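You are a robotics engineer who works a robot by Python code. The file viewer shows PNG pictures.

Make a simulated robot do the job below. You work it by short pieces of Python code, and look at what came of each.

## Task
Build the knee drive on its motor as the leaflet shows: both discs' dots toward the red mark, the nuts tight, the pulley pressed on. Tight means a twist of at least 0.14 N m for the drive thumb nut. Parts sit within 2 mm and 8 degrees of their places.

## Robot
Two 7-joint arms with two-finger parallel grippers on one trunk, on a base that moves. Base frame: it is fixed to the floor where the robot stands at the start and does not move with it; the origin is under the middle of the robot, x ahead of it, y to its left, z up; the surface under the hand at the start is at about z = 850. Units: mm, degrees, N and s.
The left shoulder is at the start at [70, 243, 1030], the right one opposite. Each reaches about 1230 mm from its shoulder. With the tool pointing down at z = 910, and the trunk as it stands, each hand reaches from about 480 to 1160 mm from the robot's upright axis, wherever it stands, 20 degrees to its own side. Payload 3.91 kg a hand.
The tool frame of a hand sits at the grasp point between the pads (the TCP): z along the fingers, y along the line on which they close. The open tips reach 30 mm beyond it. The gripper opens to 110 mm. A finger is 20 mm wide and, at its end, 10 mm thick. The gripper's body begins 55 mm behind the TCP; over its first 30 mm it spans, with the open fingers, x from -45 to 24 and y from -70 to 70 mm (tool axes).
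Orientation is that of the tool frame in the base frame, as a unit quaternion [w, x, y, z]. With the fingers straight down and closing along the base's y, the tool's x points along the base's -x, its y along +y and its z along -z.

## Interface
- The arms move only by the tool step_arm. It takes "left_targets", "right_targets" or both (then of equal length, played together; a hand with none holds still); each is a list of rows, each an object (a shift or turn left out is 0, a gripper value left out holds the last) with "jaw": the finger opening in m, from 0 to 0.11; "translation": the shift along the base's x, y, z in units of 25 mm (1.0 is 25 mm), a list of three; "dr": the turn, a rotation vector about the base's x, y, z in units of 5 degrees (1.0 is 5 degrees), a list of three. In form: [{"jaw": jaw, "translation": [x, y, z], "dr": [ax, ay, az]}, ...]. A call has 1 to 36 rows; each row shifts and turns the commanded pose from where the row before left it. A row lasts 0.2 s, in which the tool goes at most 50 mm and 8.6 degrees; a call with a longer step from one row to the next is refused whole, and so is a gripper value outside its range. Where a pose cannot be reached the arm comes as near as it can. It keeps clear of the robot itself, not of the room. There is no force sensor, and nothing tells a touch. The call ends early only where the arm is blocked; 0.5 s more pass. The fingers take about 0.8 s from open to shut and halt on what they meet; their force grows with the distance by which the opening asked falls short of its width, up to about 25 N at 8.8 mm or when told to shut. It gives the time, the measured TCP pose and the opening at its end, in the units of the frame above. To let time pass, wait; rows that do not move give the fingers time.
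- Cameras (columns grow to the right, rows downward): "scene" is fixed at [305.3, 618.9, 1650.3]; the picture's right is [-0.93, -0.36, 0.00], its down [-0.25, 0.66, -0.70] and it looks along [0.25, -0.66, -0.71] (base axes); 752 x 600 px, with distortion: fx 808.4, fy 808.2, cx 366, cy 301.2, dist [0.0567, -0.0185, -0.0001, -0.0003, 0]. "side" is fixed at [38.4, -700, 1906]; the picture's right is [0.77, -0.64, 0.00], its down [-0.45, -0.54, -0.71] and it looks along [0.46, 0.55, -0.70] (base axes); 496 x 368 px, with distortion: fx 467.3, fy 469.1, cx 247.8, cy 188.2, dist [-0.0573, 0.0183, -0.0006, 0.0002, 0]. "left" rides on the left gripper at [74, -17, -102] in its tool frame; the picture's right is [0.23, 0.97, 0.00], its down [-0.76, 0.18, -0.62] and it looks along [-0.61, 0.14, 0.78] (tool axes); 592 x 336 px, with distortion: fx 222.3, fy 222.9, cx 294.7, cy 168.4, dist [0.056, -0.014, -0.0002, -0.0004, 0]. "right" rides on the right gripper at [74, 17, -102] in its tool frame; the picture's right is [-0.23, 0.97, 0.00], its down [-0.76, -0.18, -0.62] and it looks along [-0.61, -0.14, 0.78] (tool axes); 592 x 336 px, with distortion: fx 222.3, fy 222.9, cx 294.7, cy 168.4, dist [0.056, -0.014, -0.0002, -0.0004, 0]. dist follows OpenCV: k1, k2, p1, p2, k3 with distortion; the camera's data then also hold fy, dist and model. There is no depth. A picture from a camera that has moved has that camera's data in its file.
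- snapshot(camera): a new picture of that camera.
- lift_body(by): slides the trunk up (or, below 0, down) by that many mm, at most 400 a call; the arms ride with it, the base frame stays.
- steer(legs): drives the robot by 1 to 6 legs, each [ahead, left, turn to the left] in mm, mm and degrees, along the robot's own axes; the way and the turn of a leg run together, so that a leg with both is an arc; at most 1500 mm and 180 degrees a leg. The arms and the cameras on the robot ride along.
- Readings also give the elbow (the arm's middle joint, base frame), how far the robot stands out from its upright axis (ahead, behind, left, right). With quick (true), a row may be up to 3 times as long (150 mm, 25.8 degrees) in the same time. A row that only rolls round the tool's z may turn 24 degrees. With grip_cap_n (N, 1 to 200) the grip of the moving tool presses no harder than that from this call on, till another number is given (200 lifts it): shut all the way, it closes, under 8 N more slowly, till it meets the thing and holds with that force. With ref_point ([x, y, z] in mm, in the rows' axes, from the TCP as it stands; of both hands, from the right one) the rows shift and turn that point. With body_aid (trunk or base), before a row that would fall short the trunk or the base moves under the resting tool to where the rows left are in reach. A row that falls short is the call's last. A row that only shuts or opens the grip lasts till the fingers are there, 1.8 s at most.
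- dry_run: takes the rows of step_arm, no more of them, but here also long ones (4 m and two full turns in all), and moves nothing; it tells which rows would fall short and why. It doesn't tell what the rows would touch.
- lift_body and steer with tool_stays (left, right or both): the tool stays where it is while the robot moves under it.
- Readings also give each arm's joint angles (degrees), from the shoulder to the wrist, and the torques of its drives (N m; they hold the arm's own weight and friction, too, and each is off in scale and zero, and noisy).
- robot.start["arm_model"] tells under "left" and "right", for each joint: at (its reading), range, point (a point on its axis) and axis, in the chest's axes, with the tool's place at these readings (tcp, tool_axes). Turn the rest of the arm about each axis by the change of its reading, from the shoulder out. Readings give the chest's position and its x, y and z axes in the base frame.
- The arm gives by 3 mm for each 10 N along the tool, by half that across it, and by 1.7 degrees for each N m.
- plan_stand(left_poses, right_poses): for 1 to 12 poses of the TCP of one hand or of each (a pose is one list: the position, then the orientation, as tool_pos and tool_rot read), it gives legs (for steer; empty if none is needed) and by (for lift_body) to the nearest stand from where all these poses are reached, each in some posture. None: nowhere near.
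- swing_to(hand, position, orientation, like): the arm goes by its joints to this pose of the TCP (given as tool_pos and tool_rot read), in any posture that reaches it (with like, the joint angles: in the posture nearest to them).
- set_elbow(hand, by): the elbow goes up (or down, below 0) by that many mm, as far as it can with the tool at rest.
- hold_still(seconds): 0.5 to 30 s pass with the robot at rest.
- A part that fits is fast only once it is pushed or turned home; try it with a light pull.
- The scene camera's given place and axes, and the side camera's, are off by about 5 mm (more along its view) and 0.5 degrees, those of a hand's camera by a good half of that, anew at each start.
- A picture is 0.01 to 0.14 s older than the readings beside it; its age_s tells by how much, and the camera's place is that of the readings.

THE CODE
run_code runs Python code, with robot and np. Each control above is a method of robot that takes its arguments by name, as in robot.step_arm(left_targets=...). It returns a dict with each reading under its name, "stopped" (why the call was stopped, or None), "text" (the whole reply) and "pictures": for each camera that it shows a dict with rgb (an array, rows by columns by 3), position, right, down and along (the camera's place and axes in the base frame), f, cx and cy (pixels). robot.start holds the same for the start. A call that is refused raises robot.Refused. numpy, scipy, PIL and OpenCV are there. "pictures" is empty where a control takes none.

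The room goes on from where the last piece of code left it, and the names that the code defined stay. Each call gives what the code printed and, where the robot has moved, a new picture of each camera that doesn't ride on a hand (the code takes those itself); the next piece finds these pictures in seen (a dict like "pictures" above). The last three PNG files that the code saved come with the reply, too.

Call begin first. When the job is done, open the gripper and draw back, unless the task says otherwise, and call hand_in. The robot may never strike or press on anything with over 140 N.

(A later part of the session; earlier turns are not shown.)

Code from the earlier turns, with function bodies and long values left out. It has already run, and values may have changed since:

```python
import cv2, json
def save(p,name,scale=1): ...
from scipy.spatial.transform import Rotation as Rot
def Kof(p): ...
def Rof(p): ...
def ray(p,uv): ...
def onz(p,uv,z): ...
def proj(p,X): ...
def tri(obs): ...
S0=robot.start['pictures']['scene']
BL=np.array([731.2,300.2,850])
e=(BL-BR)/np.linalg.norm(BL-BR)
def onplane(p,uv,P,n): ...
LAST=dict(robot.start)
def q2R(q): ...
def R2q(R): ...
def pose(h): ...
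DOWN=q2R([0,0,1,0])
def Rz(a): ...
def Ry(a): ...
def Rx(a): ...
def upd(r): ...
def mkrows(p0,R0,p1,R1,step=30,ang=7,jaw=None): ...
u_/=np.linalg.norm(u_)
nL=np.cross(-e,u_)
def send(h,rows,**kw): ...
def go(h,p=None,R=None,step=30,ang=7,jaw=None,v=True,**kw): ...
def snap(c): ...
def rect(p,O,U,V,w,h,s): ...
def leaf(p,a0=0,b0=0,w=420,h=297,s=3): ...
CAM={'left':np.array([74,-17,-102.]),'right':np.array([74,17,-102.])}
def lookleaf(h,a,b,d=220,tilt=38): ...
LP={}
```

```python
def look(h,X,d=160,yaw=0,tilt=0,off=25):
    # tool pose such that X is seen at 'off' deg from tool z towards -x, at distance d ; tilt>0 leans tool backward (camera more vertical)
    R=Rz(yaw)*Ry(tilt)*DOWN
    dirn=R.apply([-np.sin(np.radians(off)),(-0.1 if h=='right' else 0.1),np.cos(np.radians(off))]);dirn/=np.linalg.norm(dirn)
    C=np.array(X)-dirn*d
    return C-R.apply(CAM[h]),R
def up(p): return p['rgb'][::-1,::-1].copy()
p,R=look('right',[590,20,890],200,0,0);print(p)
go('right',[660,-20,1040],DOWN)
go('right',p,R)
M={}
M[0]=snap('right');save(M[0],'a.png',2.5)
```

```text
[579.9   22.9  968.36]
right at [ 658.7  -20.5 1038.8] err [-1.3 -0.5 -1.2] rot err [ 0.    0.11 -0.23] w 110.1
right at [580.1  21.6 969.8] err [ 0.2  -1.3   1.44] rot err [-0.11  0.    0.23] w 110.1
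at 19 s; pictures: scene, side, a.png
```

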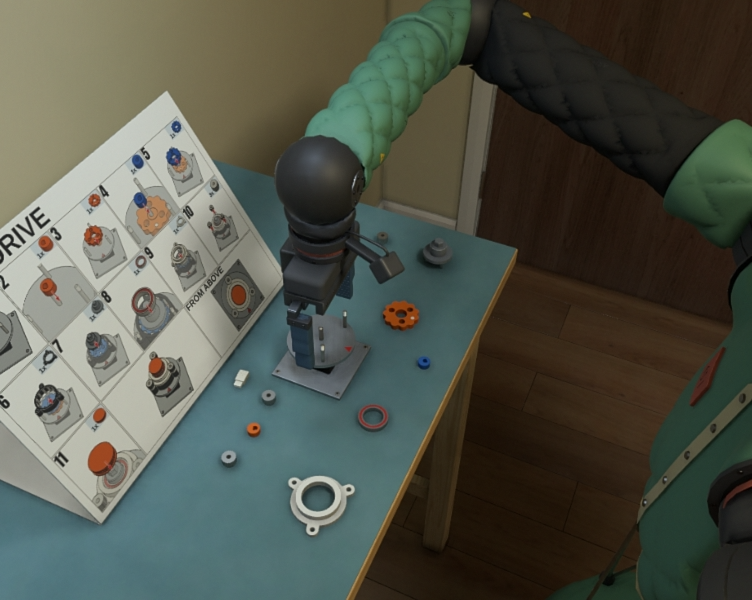

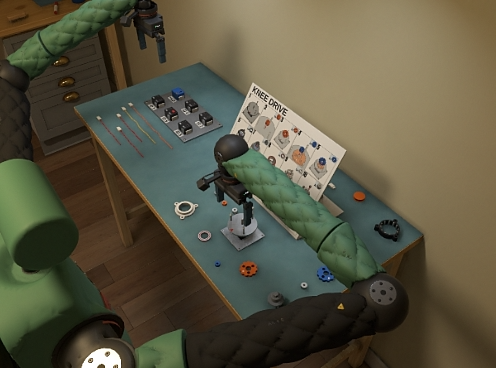

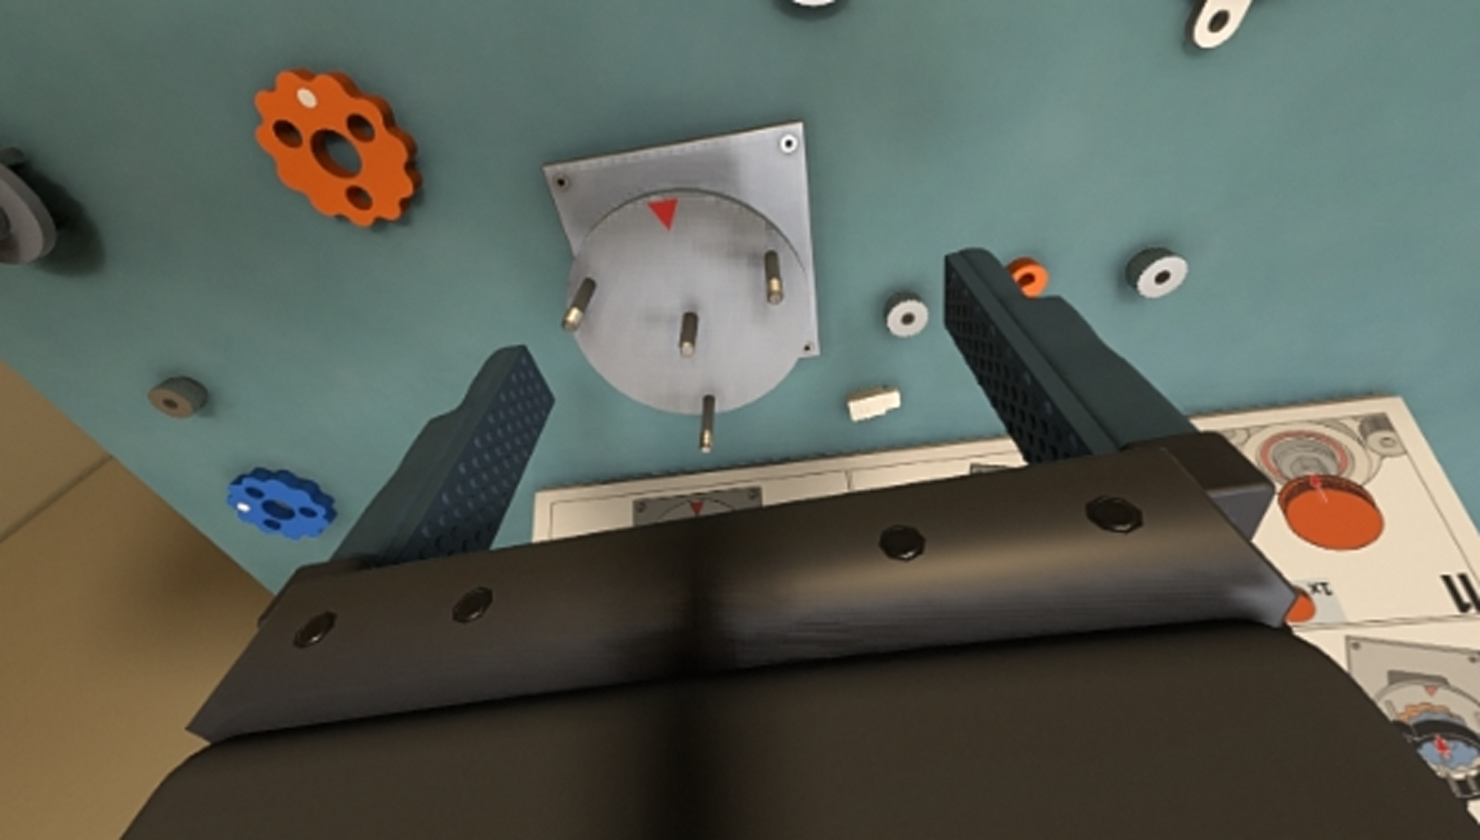

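```python
print(LAST['right_joint angles'],LAST['right_elbow'],LAST['chest position'])
views=[(0,20,200),(45,10,200),(90,10,200),(-45,10,200),(-90,10,200),(0,-20,210)]
p0,R0=pose('right')
for yaw,tilt,d in views:
    p,R=look('right',[590,10,890],d,yaw,tilt,22)
    print(yaw,tilt,p,robot.dry_run(right_targets=mkrows(p0,R0,p,R,50,8))['text'])
```

```text
[98.0, 29.4, -82.1, 120.5, -78.4, 96.5, -88.2] [553.2, -475.6, 1099.5] [9.3, 2.7, 1027.6]
0 20 [617.71  12.9  967.73] every row is in reach
45 10 [597.7   21.8  971.36] every row is in reach
90 10 [587.1   23.79 971.36] right hand would fall short: row 12 (row 12: joint 6, 7 at its end (1 is at the shoulder); short by 1.0 mm and 4.0 degrees; another posture of the arm reaches the last pose; with body_aid the robot looks for a place from which the rows are in reach)
-45 10 [601.8    2.3  971.36] every row is in reach
-90 10 [592.9   -3.79 971.36] every row is in reach
0 -20 [554.6   13.9  974.75] every row is in reach
at 19 s; pictures: scene, side
```

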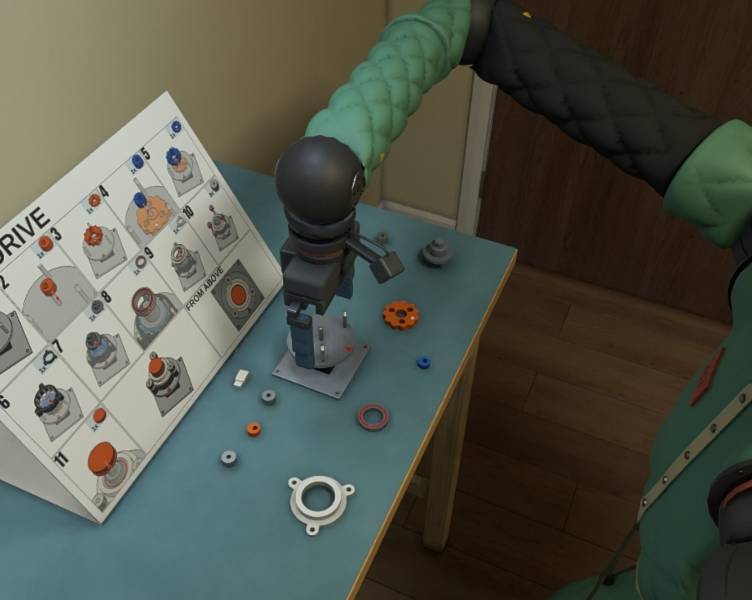

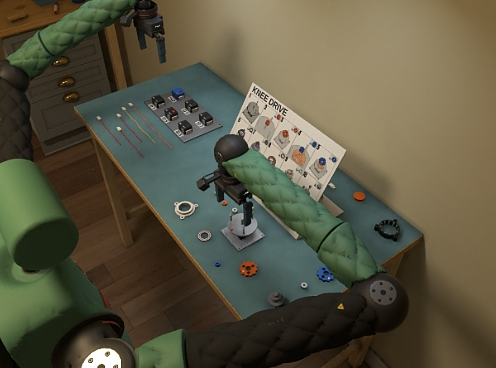

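```python
for s,m in [((295,315),(706/2.5,447/2.5)),((345,313),(570/2.5,323/2.5)),((322,347),(774/2.5,298/2.5)),((321,329),(686/2.5,350/2.5)),((348.5,349),(665/2.5,211/2.5))]:
    print(tri([(S0,s),(M[0],m)]))
```

```text
(array([637.72,  -1.85, 917.8 ]), [array([0.6, 1.2]), array([-0.5,  1.8])])
(array([581.23, -31.03, 914.29]), [array([1.3, 1.1]), array([0.3, 2.7])])
(array([585.06,  34.04, 917.37]), [array([1.1, 0.9]), array([0.1, 2.3])])
(array([601.13,   0.87, 909.34]), [array([0.9, 1. ]), array([-0.1,  2. ])])
(array([561.36,   5.35, 893.  ]), [array([1.9, 0.8]), array([1.1, 3.4])])
at 19 s; pictures: none, as the robot has not moved
```

```python
views=[(0,20,205),(40,10,200),(75,0,205),(0,-20,210),(-45,10,200),(-90,10,200),(-135,0,215),(-90,-15,210),(-20,25,260)]
for i,(yaw,tilt,d) in enumerate(views):
    p,R=look('right',[598,3,892],d,yaw,tilt,22)
    r=go('right',p,R)
    if r['stopped']:break
    robot.hold_still(seconds=0.5); 
    upd(robot.hold_still(seconds=0.5)); print(pose('right')[0],LAST['right_joint angles'])
    M[i+1]=snap('right')
def sheet(ims,cols):
    while len(ims)%cols: ims=ims+[np.zeros_like(ims[0])]
    return np.vstack([np.hstack(ims[i:i+cols]) for i in range(0,len(ims),cols)])
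save(sheet([M[i]['rgb'][:230] for i in range(len(M))],2),'a.png',1.3)
```

```text
right at [625.6   8.9 972.7] err [ 0.07  2.5  -2.  ] rot err [ 0.09  0.04 -0.13] w 110.1
[625.4   9.1 972.7] [94.4, 29.1, -81.0, 108.1, -63.1, 101.9, -96.4]
right at [608.2  12.6 972.8] err [ 1.5  -1.48 -0.56] rot err [-0.04  0.13  0.39] w 110.1
[608.2  12.7 972.7] [99.8, 27.9, -85.7, 113.7, -71.5, 101.3, -132.6]
right at [593.2  -0.3 981.6] err [-0.89 -1.85  2.47] rot err [-0.12  0.34 -0.37] w 110.1
[593.5  -0.3 981.5] [97.6, 31.6, -80.6, 119.7, -77.8, 98.2, -164.9]
right at [561.9   8.9 975.9] err [-0.7   2.   -0.85] rot err [-0.6  -0.17  0.13] w 110.1
[561.9   8.6 976.1] [101.9, 31.2, -85.1, 130.7, -95.4, 95.4, -81.5]
right at [610.4  -5.6 973.3] err [ 0.6  -0.9  -0.06] rot err [-0.07 -0.27 -0.47] w 110.1
[610.8  -4.6 974.6] [96.8, 34.2, -81.3, 116.8, -72.2, 92.2, -50.4]
right at [601.9 -11.2 973. ] err [ 1.   -0.41 -0.36] rot err [-0.18  0.1  -0.24] w 110.1
[602.1 -11.2 973.1] [99.8, 36.9, -84.1, 121.4, -76.7, 85.9, -4.4]
right at [603.7   5.8 988.2] err [-1.75  1.56 -0.16] rot err [-0.14 -0.55  0.03] w 110.1
[603.9   5.4 988.1] [106.5, 31.8, -89.8, 118.5, -74.4, 90.8, 41.7]
right at [602.3  30.1 979.3] err [ 0.4  -0.78 -0.21] rot err [-0.19  0.54 -0.23] w 110.1
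[601.9  30.3 979.6] [109.1, 23.4, -94.1, 114.2, -72.7, 101.1, -0.2]
right at [ 636.6   -2.6 1026. ] err [ 0.33 -1.11 -0.64] rot err [ 0.49  0.02 -0.16] w 110.1
[ 636.4   -2.4 1026. ] [93.8, 31.1, -74.9, 105.6, -57.0, 100.8, -78.1]
at 45 s; pictures: scene, side, a.png
```

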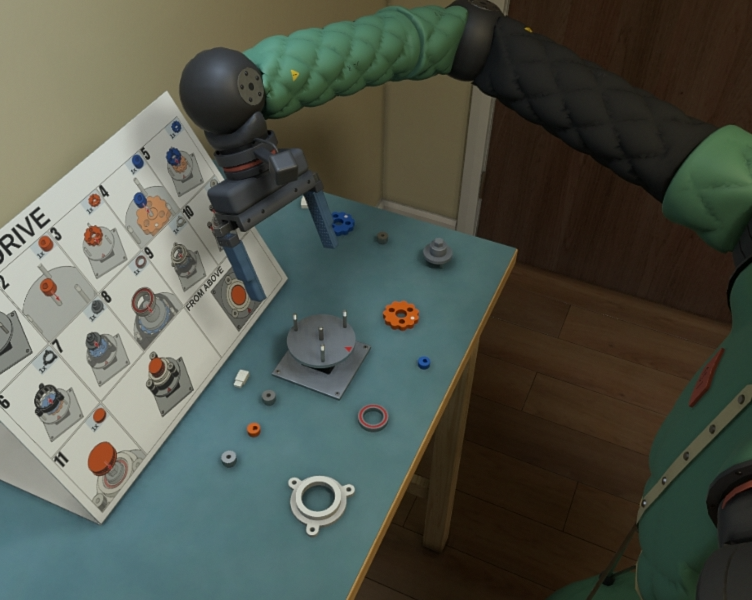

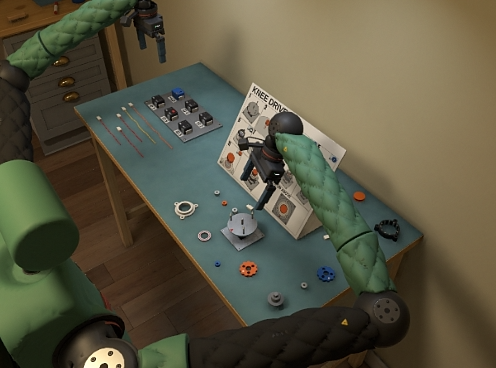

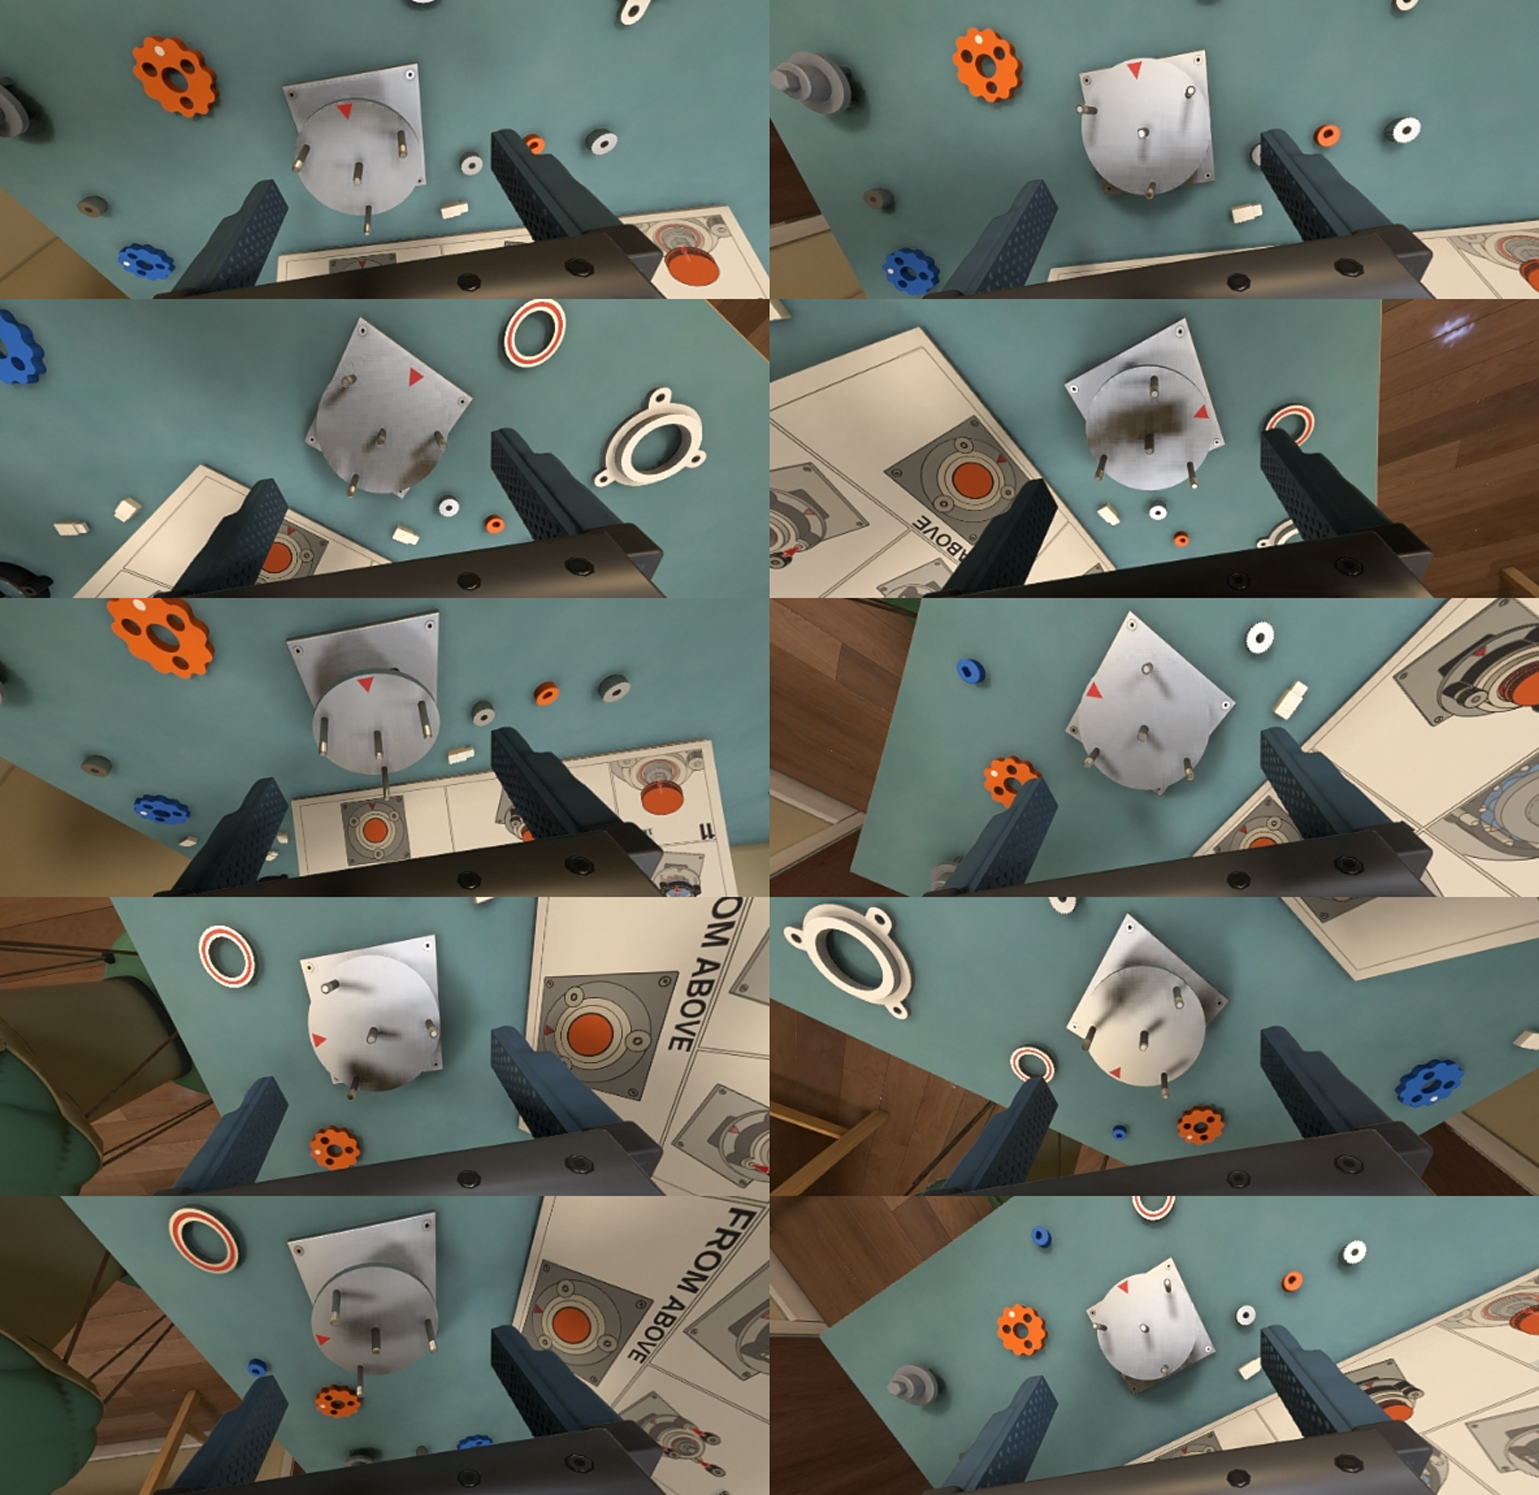

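```python
from scipy.optimize import least_squares
from scipy import ndimage as ndi
EX,EY,EZ=np.eye(3)
def top(p,c,half=20,s=8,U=None,V=None):
    # view from above: picture right = -y, picture down = -x (robot's view)
    U=-EY if U is None else U; V=-EX if V is None else V
    return rect(p,np.array(c,float)-half*U-half*V,U,V,2*half,2*half,s)
def corr(p,d):
    q=dict(p);R=Rof(p)
    q['position']=np.array(p['position'])+R.T@d[:3]
    R2=Rot.from_rotvec(np.radians(d[3:6])).as_matrix().T@R
    q['right'],q['down'],q['along']=R2
    return q
init={'tri':[(0,(665/2.5,211/2.5)),(6,(319/1.3,(1040-897)/1.3))],
'odot':[(0,(306/2.5,98/2.5)),(6,(318/1.3,(1152-897)/1.3))],
'bdot':[(0,(243/2.5,507/2.5)),(7,((1434-770)/1.3,(1099-897)/1.3))],
'n2':[(0,(907/2.5,319/2.5)),(3,((1158-770)/1.3,(512-299)/1.3))],
'n3':[(0,(1162/2.5,277/2.5)),(9,((1355-770)/1.3,(1252-1196)/1.3))],
'sFL':[(0,(788/2.5,143/2.5)),(6,(309/1.3,(967-897)/1.3))],
'sFR':[(0,(561/2.5,182/2.5)),(2,(362/1.3,(330-299)/1.3))],
'sBL':[(0,(807/2.5,347/2.5)),(6,(427/1.3,(945-897)/1.3))],
'sBR':[(3,((1074-770)/1.3,(388-299)/1.3)),(7,((1217-770)/1.3,(1003-897)/1.3))],
'brg':[(2,(535/1.3,(333-299)/1.3)),(6,(228/1.3,(956-897)/1.3))],
'lf':[(3,((970-770)/1.3,(480-299)/1.3)),(6,(590/1.3,(1035-897)/1.3))]}
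F={k:tri([(M[i],uv) for i,uv in v])[0] for k,v in init.items()}
for k in F:print(k,F[k])
def patch(p,k,X,half,s=6):
    return top(p,X,half,s,-e,-u_) if k=='lf' else top(p,X,half,s)
HALF=dict(tri=12,odot=8,bdot=8,n2=10,n3=10,sFL=8,sFR=8,sBL=8,sBR=8,brg=24,lf=20)
save(sheet([cv2.resize(patch(M[i],k,F[k],HALF[k]),(110,110)) for k in F for i in range(10)],10),'a.png')
```

```text
tri [557.57   6.52 896.74]
odot [ 509.77 -102.28  861.98]
bdot [ 670.33 -268.62  858.57]
n2 [632.38  84.45 862.4 ]
n3 [635.78 179.41 863.69]
sFL [556.1   48.13 859.35]
sFR [553.58 -38.42 847.62]
sBL [638.27  42.72 859.01]
sBR [634.06 -39.37 855.15]
brg [504.08  65.9  857.59]
lf [728.29 -29.59 894.45]
at 45 s; pictures: a.png
```

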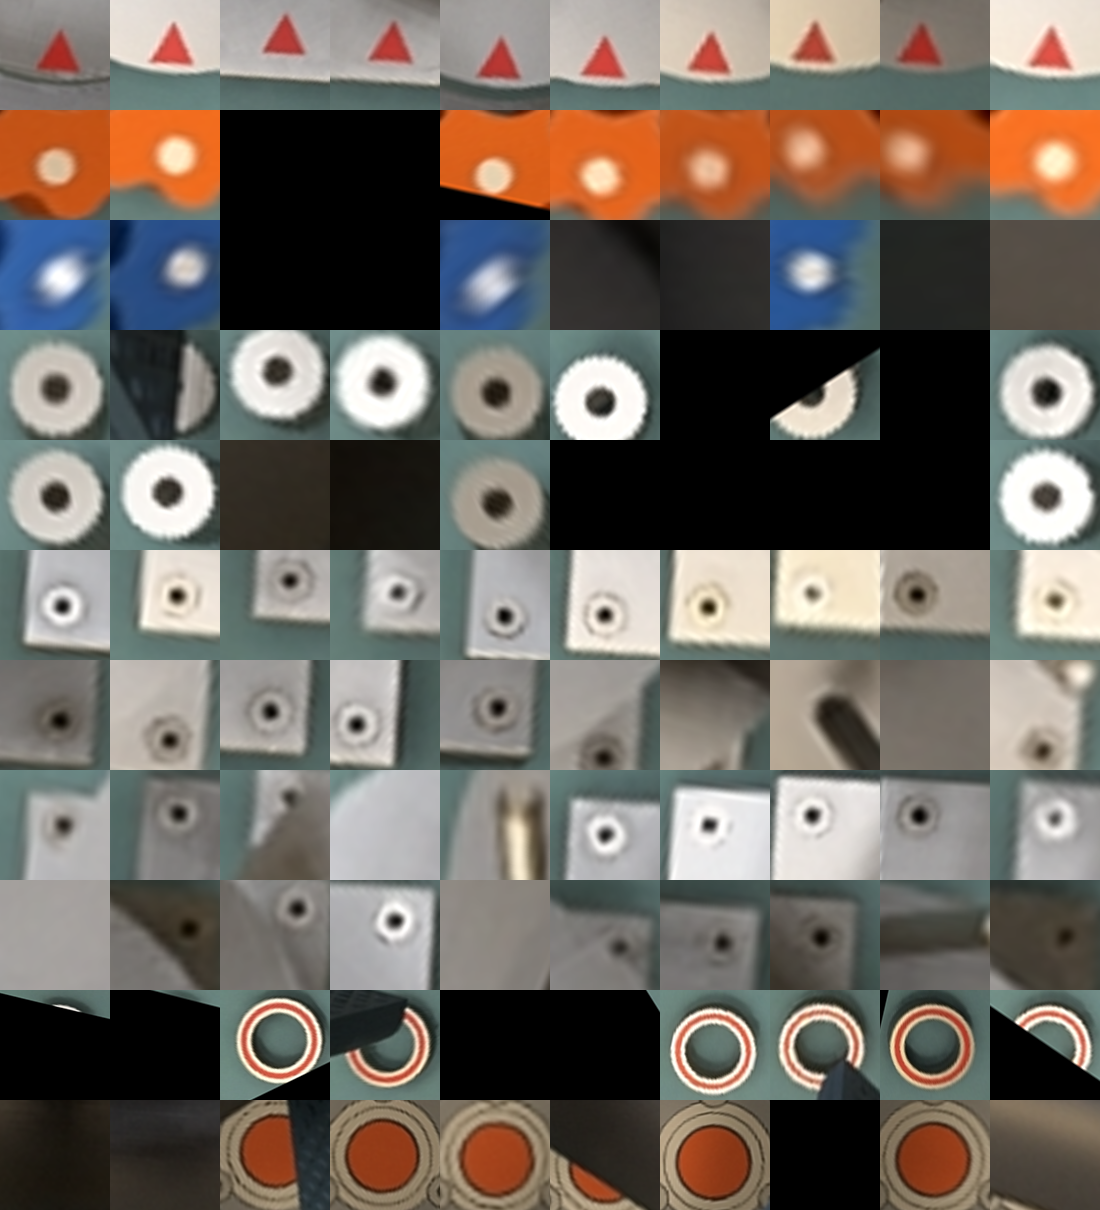

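```python
VIS=dict(tri=range(10),odot=[0,1,4,5,6,7,8,9],bdot=[0,1,4,7],n2=[0,2,3,4,5,9],n3=[0,1,4,9],sFL=range(10),sFR=[0,1,2,3,4,5,9],sBL=[0,1,5,6,7,8,9],sBR=[2,3,6,7],brg=[2,6,8],lf=[3,4,6,8])
def centroid(p,k,X,s=8):
    half=HALF[k]; im=patch(p,k,X,half,s).astype(float)
    r,g,b=im[...,0],im[...,1],im[...,2]
    yy,xx=np.mgrid[:im.shape[0],:im.shape[1]]; rad=np.hypot(xx-half*s+.5,yy-half*s+.5)/s
    if k in('tri','brg','lf'): w=(r-(g+b)/2)/(r+10); lim=half
    elif k=='odot': w=b+g; lim=6.5
    elif k=='bdot': w=r; lim=6.5
    else: w=-(r+g+b); lim=5.0
    w=ndi.gaussian_filter(w,1.0)
    if k in('tri','brg','lf'):
        hi=np.percentile(w,97);lo=np.percentile(w,25); m=w>(hi+lo)/2
        lab,n=ndi.label(m); m=lab==(np.argmax(np.bincount(lab.ravel())[1:])+1); m=ndi.binary_fill_holes(m)
    else:
        ww=np.where(rad<lim,w,-1e9); j=np.unravel_index(np.argmax(ww),w.shape)
        rr=np.hypot(xx-j[1],yy-j[0])/s
        a,bb=dict(s=(1.8,2.4),n=(4.5,6),o=(4,5),b=(4.5,5.5))[k[0]]
        lo=np.median(w[(rr>a)&(rr<bb)]); m=(w>(w[j]+lo)/2)&(rr<bb); lab,n=ndi.label(m); m=lab==lab[j]
    cy,cx=ndi.center_of_mass(m)
    U,V=(-e,-u_) if k=='lf' else(-EY,-EX)
    return proj(p,X+((cx+.5)/s-half)*U+((cy+.5)/s-half)*V)
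def bundle(OBS,PIC,F,fixF=False,pv=None):
    ks=sorted({k for k,i,uv in OBS}); ids=sorted({i for k,i,uv in OBS})
    def res(x):
        d=x[:6];Xs=x[6:6+3*len(ks)].reshape(-1,3); dv=x[6+3*len(ks):].reshape(-1,6)
        P={i:corr(PIC[i],d) for i in ids}
        if pv: P={i:corr(P[i],dv[j]) for j,i in enumerate(ids)}
        out=[(proj(P[i],Xs[ks.index(k)])-uv) for k,i,uv in OBS]
        out=np.concatenate(out)
        if pv: out=np.r_[out,(dv/np.array([pv[0]]*3+[pv[1]]*3)).ravel()*0.12]
        if fixF: out=np.r_[out,(Xs-np.array([F[k] for k in ks])).ravel()*fixF]
        return out
    x0=np.r_[np.zeros(6),np.concatenate([F[k] for k in ks]),np.zeros(6*len(ids) if pv else 0)]
    s=least_squares(res,x0,loss='soft_l1',f_scale=0.4)
    cov=np.linalg.pinv(s.jac.T@s.jac)*0.15**2
    rr=s.fun[:2*len(OBS)]
    print('delta',s.x[:6],'sd',np.sqrt(np.diag(cov))[:6],'rms',np.sqrt(np.mean(rr**2)))
    return s.x[:6],{k:s.x[6+3*j:9+3*j] for j,k in enumerate(ks)},rr.reshape(-1,2),s.x[6+3*len(ks):].reshape(-1,6)
dR=np.zeros(6)
for it in range(3):
    OBS=[(k,i,centroid(corr(M[i],dR),k,F[k])) for k in VIS for i in VIS[k]]
    dR,F,rr,_=bundle(OBS,M,F)
for k in F:print(k,F[k])
for i in range(10):print(i,np.mean([r for r,o in zip(rr,OBS) if o[1]==i],axis=0),np.std([r for r,o in zip(rr,OBS) if o[1]==i],axis=0))
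dR2,F2,rr2,dv=bundle(OBS,M,F,pv=(0.25,0.06));print(dv)
for k in F:print(k,F2[k])
```

```text
delta [ 1.38 -0.83 -0.21 -0.12  0.3  -0.43] sd [0.14 0.26 0.49 0.05 0.04 0.05] rms 0.6539333011923845
delta [ 1.39 -0.83 -0.23 -0.12  0.3  -0.43] sd [0.14 0.26 0.49 0.05 0.04 0.05] rms 0.6552664573615868
delta [ 1.38 -0.83 -0.23 -0.12  0.3  -0.43] sd [0.14 0.26 0.49 0.05 0.04 0.05] rms 0.6553586745612356
bdot [ 674.39 -269.84  856.96]
brg [503.76  65.48 856.27]
lf [728.56 -27.14 893.04]
n2 [631.08  86.68 861.48]
n3 [635.26 183.21 860.92]
odot [ 510.65 -104.42  857.36]
sBL [640.27  43.72 854.9 ]
sBR [635.34 -40.09 855.41]
sFL [556.46  48.6  854.87]
sFR [551.56 -35.1  855.01]
tri [558.15   6.47 892.91]
0 [-0.29 -0.23] [0.13 0.16]
1 [ 0.25 -0.15] [0.16 0.11]
2 [ 1.22 -1.22] [0.45 0.58]
3 [-0.85  0.24] [0.28 0.13]
4 [-0.03  0.1 ] [0.14 0.1 ]
5 [0.97 1.25] [0.23 0.23]
6 [ 0.44 -0.19] [0.56 0.24]
7 [-0.19 -0.02] [0.21 0.24]
8 [-1.01  0.05] [0.49 0.1 ]
9 [-0.03  0.09] [0.09 0.13]
delta [ 1.92 -0.62  1.37 -0.04  0.07 -0.19] sd [0.27 0.57 1.41 0.06 0.09 0.11] rms 0.056018181417286955
[[-0.29  0.07 -0.05 -0.01 -0.   -0.06]
 [ 0.17 -0.23  0.11  0.03  0.01  0.01]
 [ 0.81 -0.74 -0.17  0.14  0.07  0.04]
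 [-0.55  0.02  0.05 -0.04 -0.1   0.03]
 [-0.01  0.17 -0.02 -0.04 -0.02 -0.04]
 [ 0.48  0.55  0.16 -0.11  0.11  0.02]
 [ 0.17 -0.27  0.5   0.05  0.02 -0.02]
 [-0.09  0.08 -0.7   0.   -0.04  0.07]
 [-0.72  0.18 -0.03 -0.01 -0.08 -0.06]
 [ 0.03  0.05  0.06 -0.    0.02  0.01]]
bdot [ 672.04 -267.6   858.01]
brg [503.72  65.61 856.95]
lf [726.75 -27.55 893.89]
n2 [631.77  85.65 861.86]
n3 [635.88 181.15 861.73]
odot [ 510.89 -103.14  858.21]
sBL [640.2   43.09 855.85]
sBR [634.82 -39.88 855.86]
sFL [557.2   48.38 855.79]
sFR [551.91 -34.58 855.95]
tri [558.64   6.65 893.6 ]
at 45 s; pictures: none, as the robot has not moved
```

```python
dR=dR2;F=F2
MC={i:corr(corr(M[i],dR),dv[i]) for i in range(10)}
C0=np.mean([F[k] for k in('sBL','sBR','sFL','sFR')],axis=0);print(C0)
a1=F['sBL']+F['sBR']-F['sFL']-F['sFR'];a2=F['sBL']+F['sFL']-F['sBR']-F['sFR']
print(np.degrees(np.arctan2(a1[1],a1[0])),np.degrees(np.arctan2(a2[1],a2[0]))-90, np.degrees(np.arctan2(*(C0-F['tri'])[1::-1])),np.linalg.norm((C0-F['tri'])[:2]))
def grid(im,half,s,step=5):
    im=im.copy();n=im.shape[0]
    for t in np.arange(-(half//step)*step,half+.01,step):
        j=int((t+half)*s)
        if 0<=j<n: im[j,::4]=(255,255,0) if t else (255,0,0); im[::4,j]=(255,255,0) if t else (255,0,0)
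    return im
save(sheet([grid(top(MC[i],[C0[0],C0[1],893.5],50,8),50,8,10) for i in (1,5,6,4)],2),'a.png')
save(np.hstack([leaf(LP[2],110,50,45,45,16),leaf(LP[0],268,50,45,45,16)]),'b.png')
```

```text
[596.03   4.25 855.86]
-3.6500326176301785 -3.6748267361679012 -3.6672953626101235 37.47491211989191
at 45 s; pictures: a.png, b.png
```

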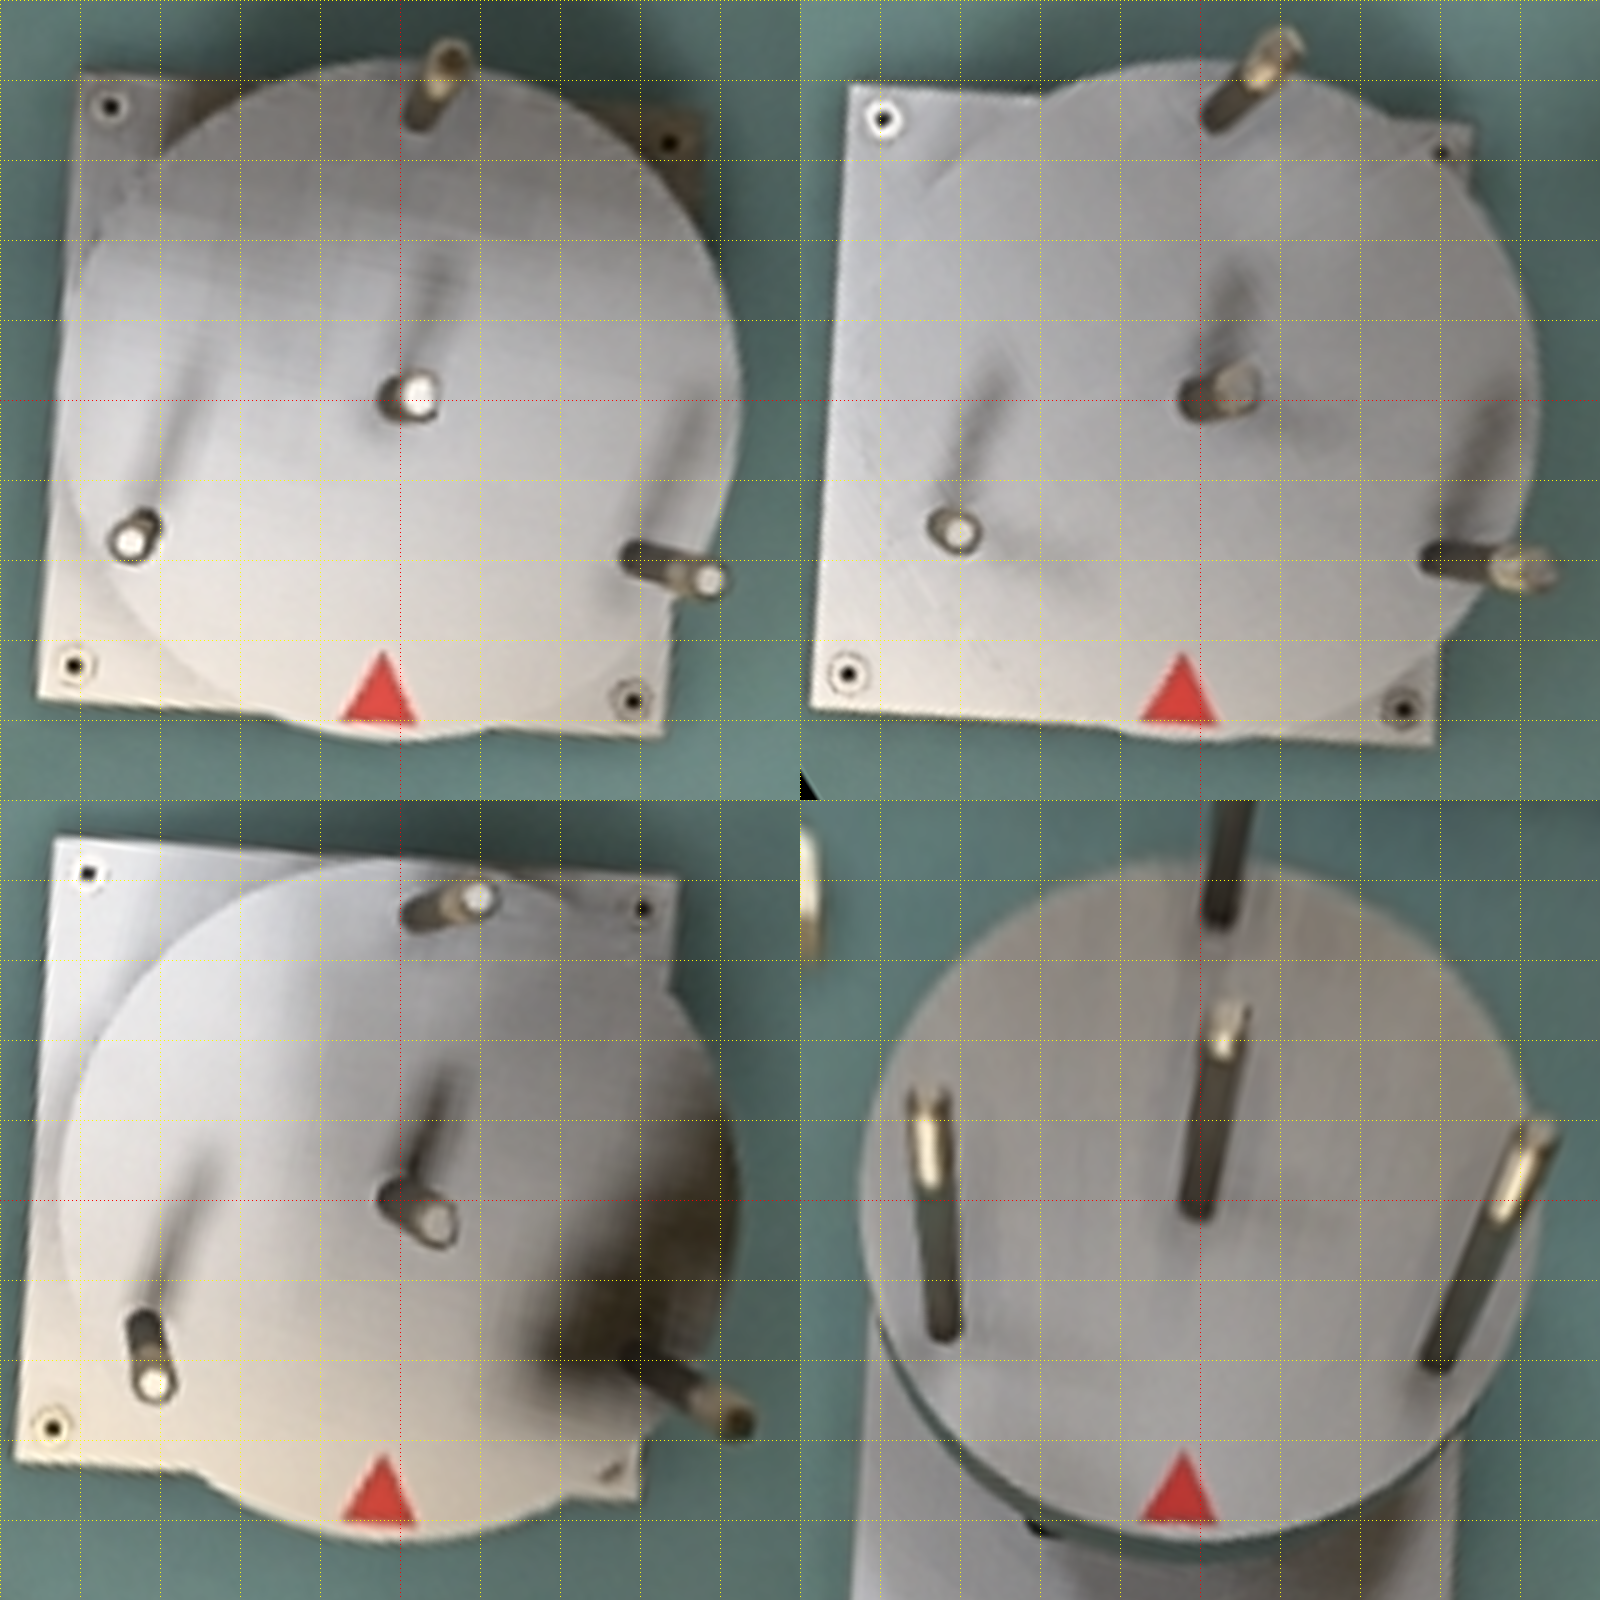

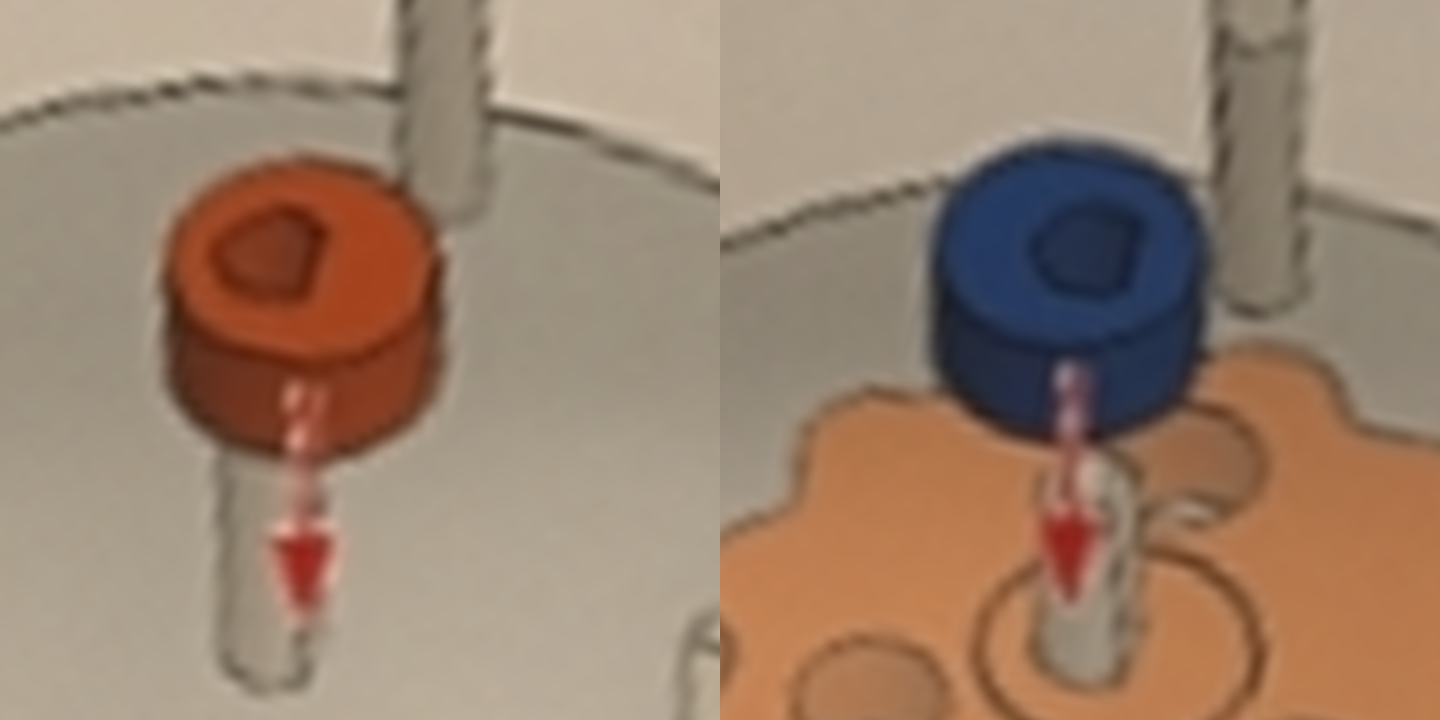

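```python
PSI=-3.66; C0=np.array([596.03,4.25,893.6]); RM=Rz(PSI)
# nominal camera axes in the tool frame
RCT={'right':np.mean([Rof(M[i])@M[i]['R'].as_matrix() for i in range(1,10)],axis=0)}
print(RCT['right'].round(4), np.array([M[i]['R'].inv().apply(M[i]['position']-M[i]['tcp']) for i in range(10)]))
p,R=look('right',[596,4,911],108,0,10,12)
print(p,p+R.apply([0,55,30]),p+R.apply([0,-55,30]))
```

```text
[[-0.23  0.97 -0.  ]
 [-0.76 -0.18 -0.62]
 [-0.61 -0.14  0.78]] [[  72.92   18.89 -101.94]
 [  72.72   15.52 -103.7 ]
 [  73.11   16.17 -103.54]
 [  72.66   18.37 -102.05]
 [  73.48   16.92 -102.32]
 [  74.68   15.91 -102.15]
 [  74.17   15.54 -103.29]
 [  71.97   17.48 -101.44]
 [  73.31   17.48 -102.4 ]
 [  73.97   17.2  -102.26]]
[647.41  -2.25 905.1 ] [642.2   52.75 875.55] [642.2  -57.25 875.55]
at 45 s; pictures: none, as the robot has not moved
```

```python
for i in range(10):
    Rt=M[i]['R']
    A=Rof(MC[i])@Rt.as_matrix(); B=Rof(M[i])@Rt.as_matrix()
    print(i,'true cam in read tool',Rt.inv().apply(MC[i]['position']-M[i]['tcp']),np.degrees(Rot.from_matrix(RCT['right'].T@A).as_rotvec()),' read cam',Rt.inv().apply(M[i]['position']-M[i]['tcp']),np.degrees(Rot.from_matrix(RCT['right'].T@B).as_rotvec()))
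r=robot.snapshot(camera='right');print(r.keys()); print(r['pictures']['right']['position'],M[9]['position'])
r=robot.hold_still(seconds=0.5);print(r['text'])
```

```text
0 true cam in read tool [  72.17   20.39 -100.55] [-0.04 -0.07  0.24]  read cam [  72.92   18.89 -101.94] [ 0.07 -0.09  0.  ]
1 true cam in read tool [  72.     17.5  -102.01] [-0.1  -0.1   0.21]  read cam [  72.72   15.52 -103.7 ] [-0.06 -0.1   0.02]
2 true cam in read tool [  72.79   18.9  -101.76] [ 0.07 -0.02  0.13]  read cam [  73.11   16.17 -103.54] [ 0.03  0.08 -0.07]
3 true cam in read tool [  71.94   19.61 -100.56] [-0.21  0.07  0.21]  read cam [  72.66   18.37 -102.05] [-0.08  0.03  0.11]
4 true cam in read tool [  72.57   18.67 -100.99] [-0.08  0.11  0.18]  read cam [  73.48   16.92 -102.32] [ 0.04  0.06 -0.03]
5 true cam in read tool [  73.26   18.04 -100.9 ] [-0.11  0.07  0.33]  read cam [  74.68   15.91 -102.15] [-0.1  -0.08  0.09]
6 true cam in read tool [  73.22   17.47 -101.27] [-0.07  0.03  0.08]  read cam [  74.17   15.54 -103.29] [-0.01  0.05 -0.14]
7 true cam in read tool [  71.56   19.27 -100.58] [-0.   -0.04  0.19]  read cam [  71.97   17.48 -101.44] [ 0.05 -0.06  0.08]
8 true cam in read tool [  72.54   18.53 -101.08] [-0.11 -0.01  0.13]  read cam [  73.31   17.48 -102.4 ] [ 0.06 -0.02 -0.06]
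9 true cam in read tool [  73.08   19.   -100.79] [0.02 0.06 0.2 ]  read cam [  73.97   17.2  -102.26] [0.07 0.03 0.01]
dict_keys(['stopped', 'text', 'taken', 'pictures'])
[ 620.1   21.2 1150.1] [ 620.1   21.2 1150.1]
time: 45.7
left_tool_pos: [677.4, 558.0, 1199.9]
left_tool_rot: [-0.001, 0.0, 1.0, -0.001]
left_width: 110.0
left_joint angles: [129.1, 68.0, -99.1, 93.1, 106.6, -115.9, 27.8]
left_joint torques: [29.58, -20.61, 21.08, -0.23, 0.21, 0.15, -0.51]
left_elbow: [257.3, 729.0, 1168.3]
right_tool_pos: [636.4, -2.4, 1026.0]
right_tool_rot: [-0.214, 0.171, 0.961, 0.041]
right_width: 110.1
right_joint angles: [93.8, 31.1, -74.9, 105.6, -57.0, 100.8, -78.1]
right_joint torques: [51.67, -2.92, 20.94, -5.87, 0.4, -0.39, -0.04]
right_elbow: [551.9, -490.7, 1065.0]
trunk travel left (down, up): [-470.0, 470.0]
robot x, y, heading: [2.2, -2.5, -0.1]
stands out: [777.0, 270.0, 816.0, 573.0]
chest position: [9.5, 3.4, 1023.8]
chest axes: [[1.0, 0.0, -0.009], [0.0, 1.0, -0.003], [0.009, 0.003, 1.0]]
at 46 s; pictures: scene, side
```

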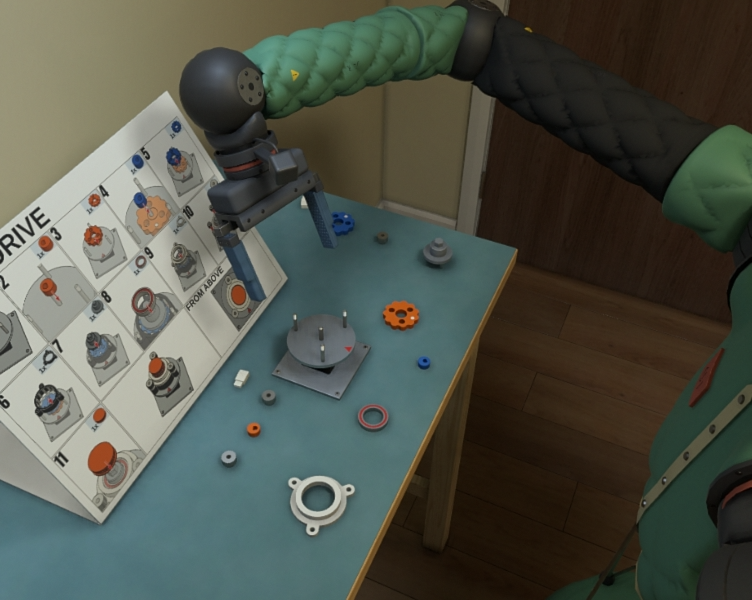

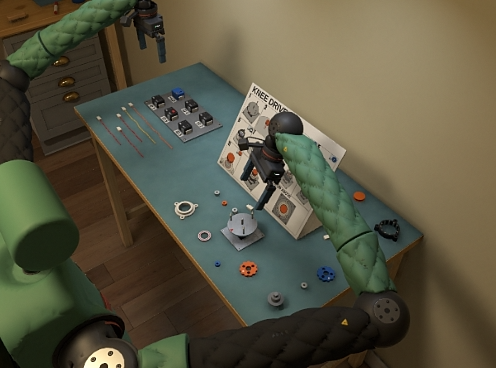

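```python
DEL={'right':dR}
TC={'right':np.mean([M[i]['R'].inv().apply(MC[i]['position']-M[i]['tcp']) for i in range(10)],axis=0)}
RC={'right':Rot.from_matrix([Rof(MC[i])@M[i]['R'].as_matrix() for i in range(10)]).mean().as_matrix()}
print(TC,RC)
def toolof(p,h):
    Rt=Rot.from_matrix(Rof(p).T@RC[h]); return np.array(p['position'])-Rt.apply(TC[h]),Rt
def seg_box(o,X,lo,hi):
    d=X-o; d=np.where(abs(d)<1e-9,1e-9,d)
    t1=(np.array(lo)-o)/d;t2=(np.array(hi)-o)/d
    a=np.minimum(t1,t2).max(-1);b=np.maximum(t1,t2).min(-1)
    return (a<b)&(a<1)&(b>0)
def hidden(p,X,mg=3):
    # hidden by own gripper or out of picture
    X=np.atleast_2d(X);h=p['hand'];t,Rt=toolof(p,h);Xt=Rt.inv().apply(X-t);o=TC[h];w=p['w']/2
    m=seg_box(o,Xt,[-45,-75,-200],[24+mg,75,-55+mg])
    m|=seg_box(o,Xt,[-10-mg,w-mg,-60],[10+mg,w+11+mg,30+mg])|seg_box(o,Xt,[-10-mg,-w-11-mg,-60],[10+mg,-w+mg,30+mg])
    m|=seg_box(o,Xt,[-10-mg,w-mg,-60],[10+mg,w+17+mg,5+mg])|seg_box(o,Xt,[-10-mg,-w-17-mg,-60],[10+mg,-w+mg,5+mg])
    uv=proj(p,X); m|=(uv[:,0]<3)|(uv[:,0]>588)|(uv[:,1]<3)|(uv[:,1]>332)|((X-p['position'])@np.array(p['along'])<10)
    return m
def behind_motor(p,X,R=46,zs=(888,894,905,920)):
    X=np.atleast_2d(X);o=np.array(p['position']);m=np.zeros(len(X),bool)
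    for z in zs:
        t=(z-o[2])/(X[:,2]-o[2]);Q=o+(X-o)*t[:,None]
        m|=(t<0.995)&(t>0)&(np.hypot(Q[:,0]-C0[0],Q[:,1]-C0[1])<R)
    return m
LOCF=['tri','sFL','sFR','sBL','sBR','odot','bdot','n2','n3','brg','lf']
def shot(h='right'):
    p=snap(h);q=corr(p,DEL[h]);q['hand']=h;q['w']=LAST[h+'_width'];q['raw']=p;return q
def localize(p,feats=None,v=True,skip=()):
    q=p
    for it in range(2):
        ob=[]
        for k in (feats or LOCF):
            if k in skip: continue
            rad=dict(tri=6,brg=19,lf=14).get(k,4); X=F[k]
            U,V=(-e,-u_) if k=='lf' else(EX,EY)
            ring=np.array([X+rad*(np.cos(a)*U+np.sin(a)*V) for a in np.arange(8)*np.pi/4])
            if hidden(q,ring,2).any() or (k!='tri' and behind_motor(q,ring,43,(888,894)).any()):continue
            dd=X-q['position']
            if k!='lf' and -dd[2]/np.linalg.norm(dd)<0.35:continue
            try: uv=centroid(q,k,X)
            except Exception as ex: continue
            if np.isfinite(uv).all(): ob.append((k,uv))
        if not ob: print('no features');return p
        Xs=np.array([F[k] for k,_ in ob]);uv=np.array([u for _,u in ob])
        def res(d): return np.r_[(proj(corr(p,d),Xs)-uv).ravel()/0.1,d[:3]/0.6,d[3:]/0.12]
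        s=least_squares(res,np.zeros(6),loss='cauchy',f_scale=2.5) if it else least_squares(res,np.zeros(6),loss='soft_l1',f_scale=2.5)
        if it: s=least_squares(res,d0,loss='cauchy',f_scale=2.5)
        d0=s.x;q=corr(p,s.x)
    er=np.linalg.norm(s.fun[:-6].reshape(-1,2),axis=1)*0.1
    if v:print('loc d',s.x,{k:round(float(x),2) for (k,_),x in zip(ob,er)})
    return q
CMD={}
def rel(h,dp=(0,0,0),dr=(0,0,0),n=None,jaw=None,step=30,ang=7,hold=0,**kw):
    dp=np.array(dp,float);dr=np.array(dr,float)
    if n is None:n=int(max(1,np.ceil(np.linalg.norm(dp)/step),np.ceil(np.linalg.norm(dr)/ang)))
    rows=[dict(translation=list(dp/n/25),dr=list(dr/n/5)) for i in range(n)]+[{'translation':[0,0,0]} for i in range(hold)]
    if jaw is not None: rows[0]['jaw']=jaw/1000
    return send(h,rows,**kw)
def rvd(R): return np.degrees(R.as_rotvec())
go('right',[596,4,965],DOWN)
acc=np.zeros(3)
for d in [(0,0,0),(0,0,0),(0.5,0,0),(0.5,0,0),(0,0.5,0),(-0.5,0,0),(0,-1,0),(0,0,-5),(0,0,-5),(0,0,10),(-.5,.5,0)]:
    rel('right',d);acc+=d
    p=shot();q=localize(p,v=False);t,Rt=toolof(q,'right')
    print(d,'vis',t-acc,rvd(Rt*DOWN.inv()),'camread',toolof(p,'right')[0]-acc,'read',pose('right')[0]-acc)
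q=localize(p)
```

```text
{'right': array([  72.51,   18.74, -101.05])} {'right': array([[-0.22,  0.97,  0.  ],
       [-0.76, -0.17, -0.62],
       [-0.61, -0.14,  0.78]])}
right at [596.7   4.7 965.6] err [0.7 0.7 0.6] rot err [0.   0.11 0.34] w 110.1
(0, 0, 0) vis [595.91   4.37 966.27] [0.03 0.2  0.24] camread [595.63   4.83 966.47] read [596.9   4.7 965.5]
(0, 0, 0) vis [595.65   4.38 966.53] [0.06 0.2  0.2 ] camread [595.51   4.84 966.66] read [596.8   4.8 965.7]
(0.5, 0, 0) vis [595.28   4.62 966.37] [0.07 0.19 0.2 ] camread [595.39   5.41 965.57] read [594.9   5.6 966.2]
(0.5, 0, 0) vis [595.     4.9  966.07] [0.07 0.21 0.2 ] camread [595.39   5.02 965.17] read [594.9   5.3 965.8]
(0, 0.5, 0) vis [595.57   4.36 965.66] [0.06 0.24 0.2 ] camread [594.51   4.97 965.98] read [596.5   6.  965.1]
(-0.5, 0, 0) vis [596.15   4.63 965.36] [0.07 0.24 0.19] camread [595.01   4.97 965.98] read [597.    6.  965.1]
(0, -1, 0) vis [595.79   5.18 965.63] [0.06 0.22 0.2 ] camread [596.29   4.79 966.51] read [596.7   4.9 965. ]
(0, 0, -5) vis [595.97   4.59 966.24] [0.08 0.16 0.19] camread [596.1    4.37 965.55] read [597.5   5.2 965. ]
(0, 0, -5) vis [595.63   5.13 966.05] [0.06 0.21 0.17] camread [596.06   5.6  966.05] read [596.3   4.9 966. ]
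(0, 0, 10) vis [595.21   5.04 965.54] [0.04 0.27 0.19] camread [595.94   5.14 968.33] read [595.6   4.4 967.9]
(-0.5, 0.5, 0) vis [595.44   4.58 965.77] [0.05 0.21 0.2 ] camread [596.12   4.82 965.56] read [595.9   5.1 965.9]
loc d [-0.54 -0.26 -0.54  0.04  0.07  0.04] {'tri': 0.14, 'sFL': 0.07, 'sFR': 0.08, 'odot': 0.03, 'bdot': 0.04, 'n3': 0.03}
at 52 s; pictures: scene, side
```

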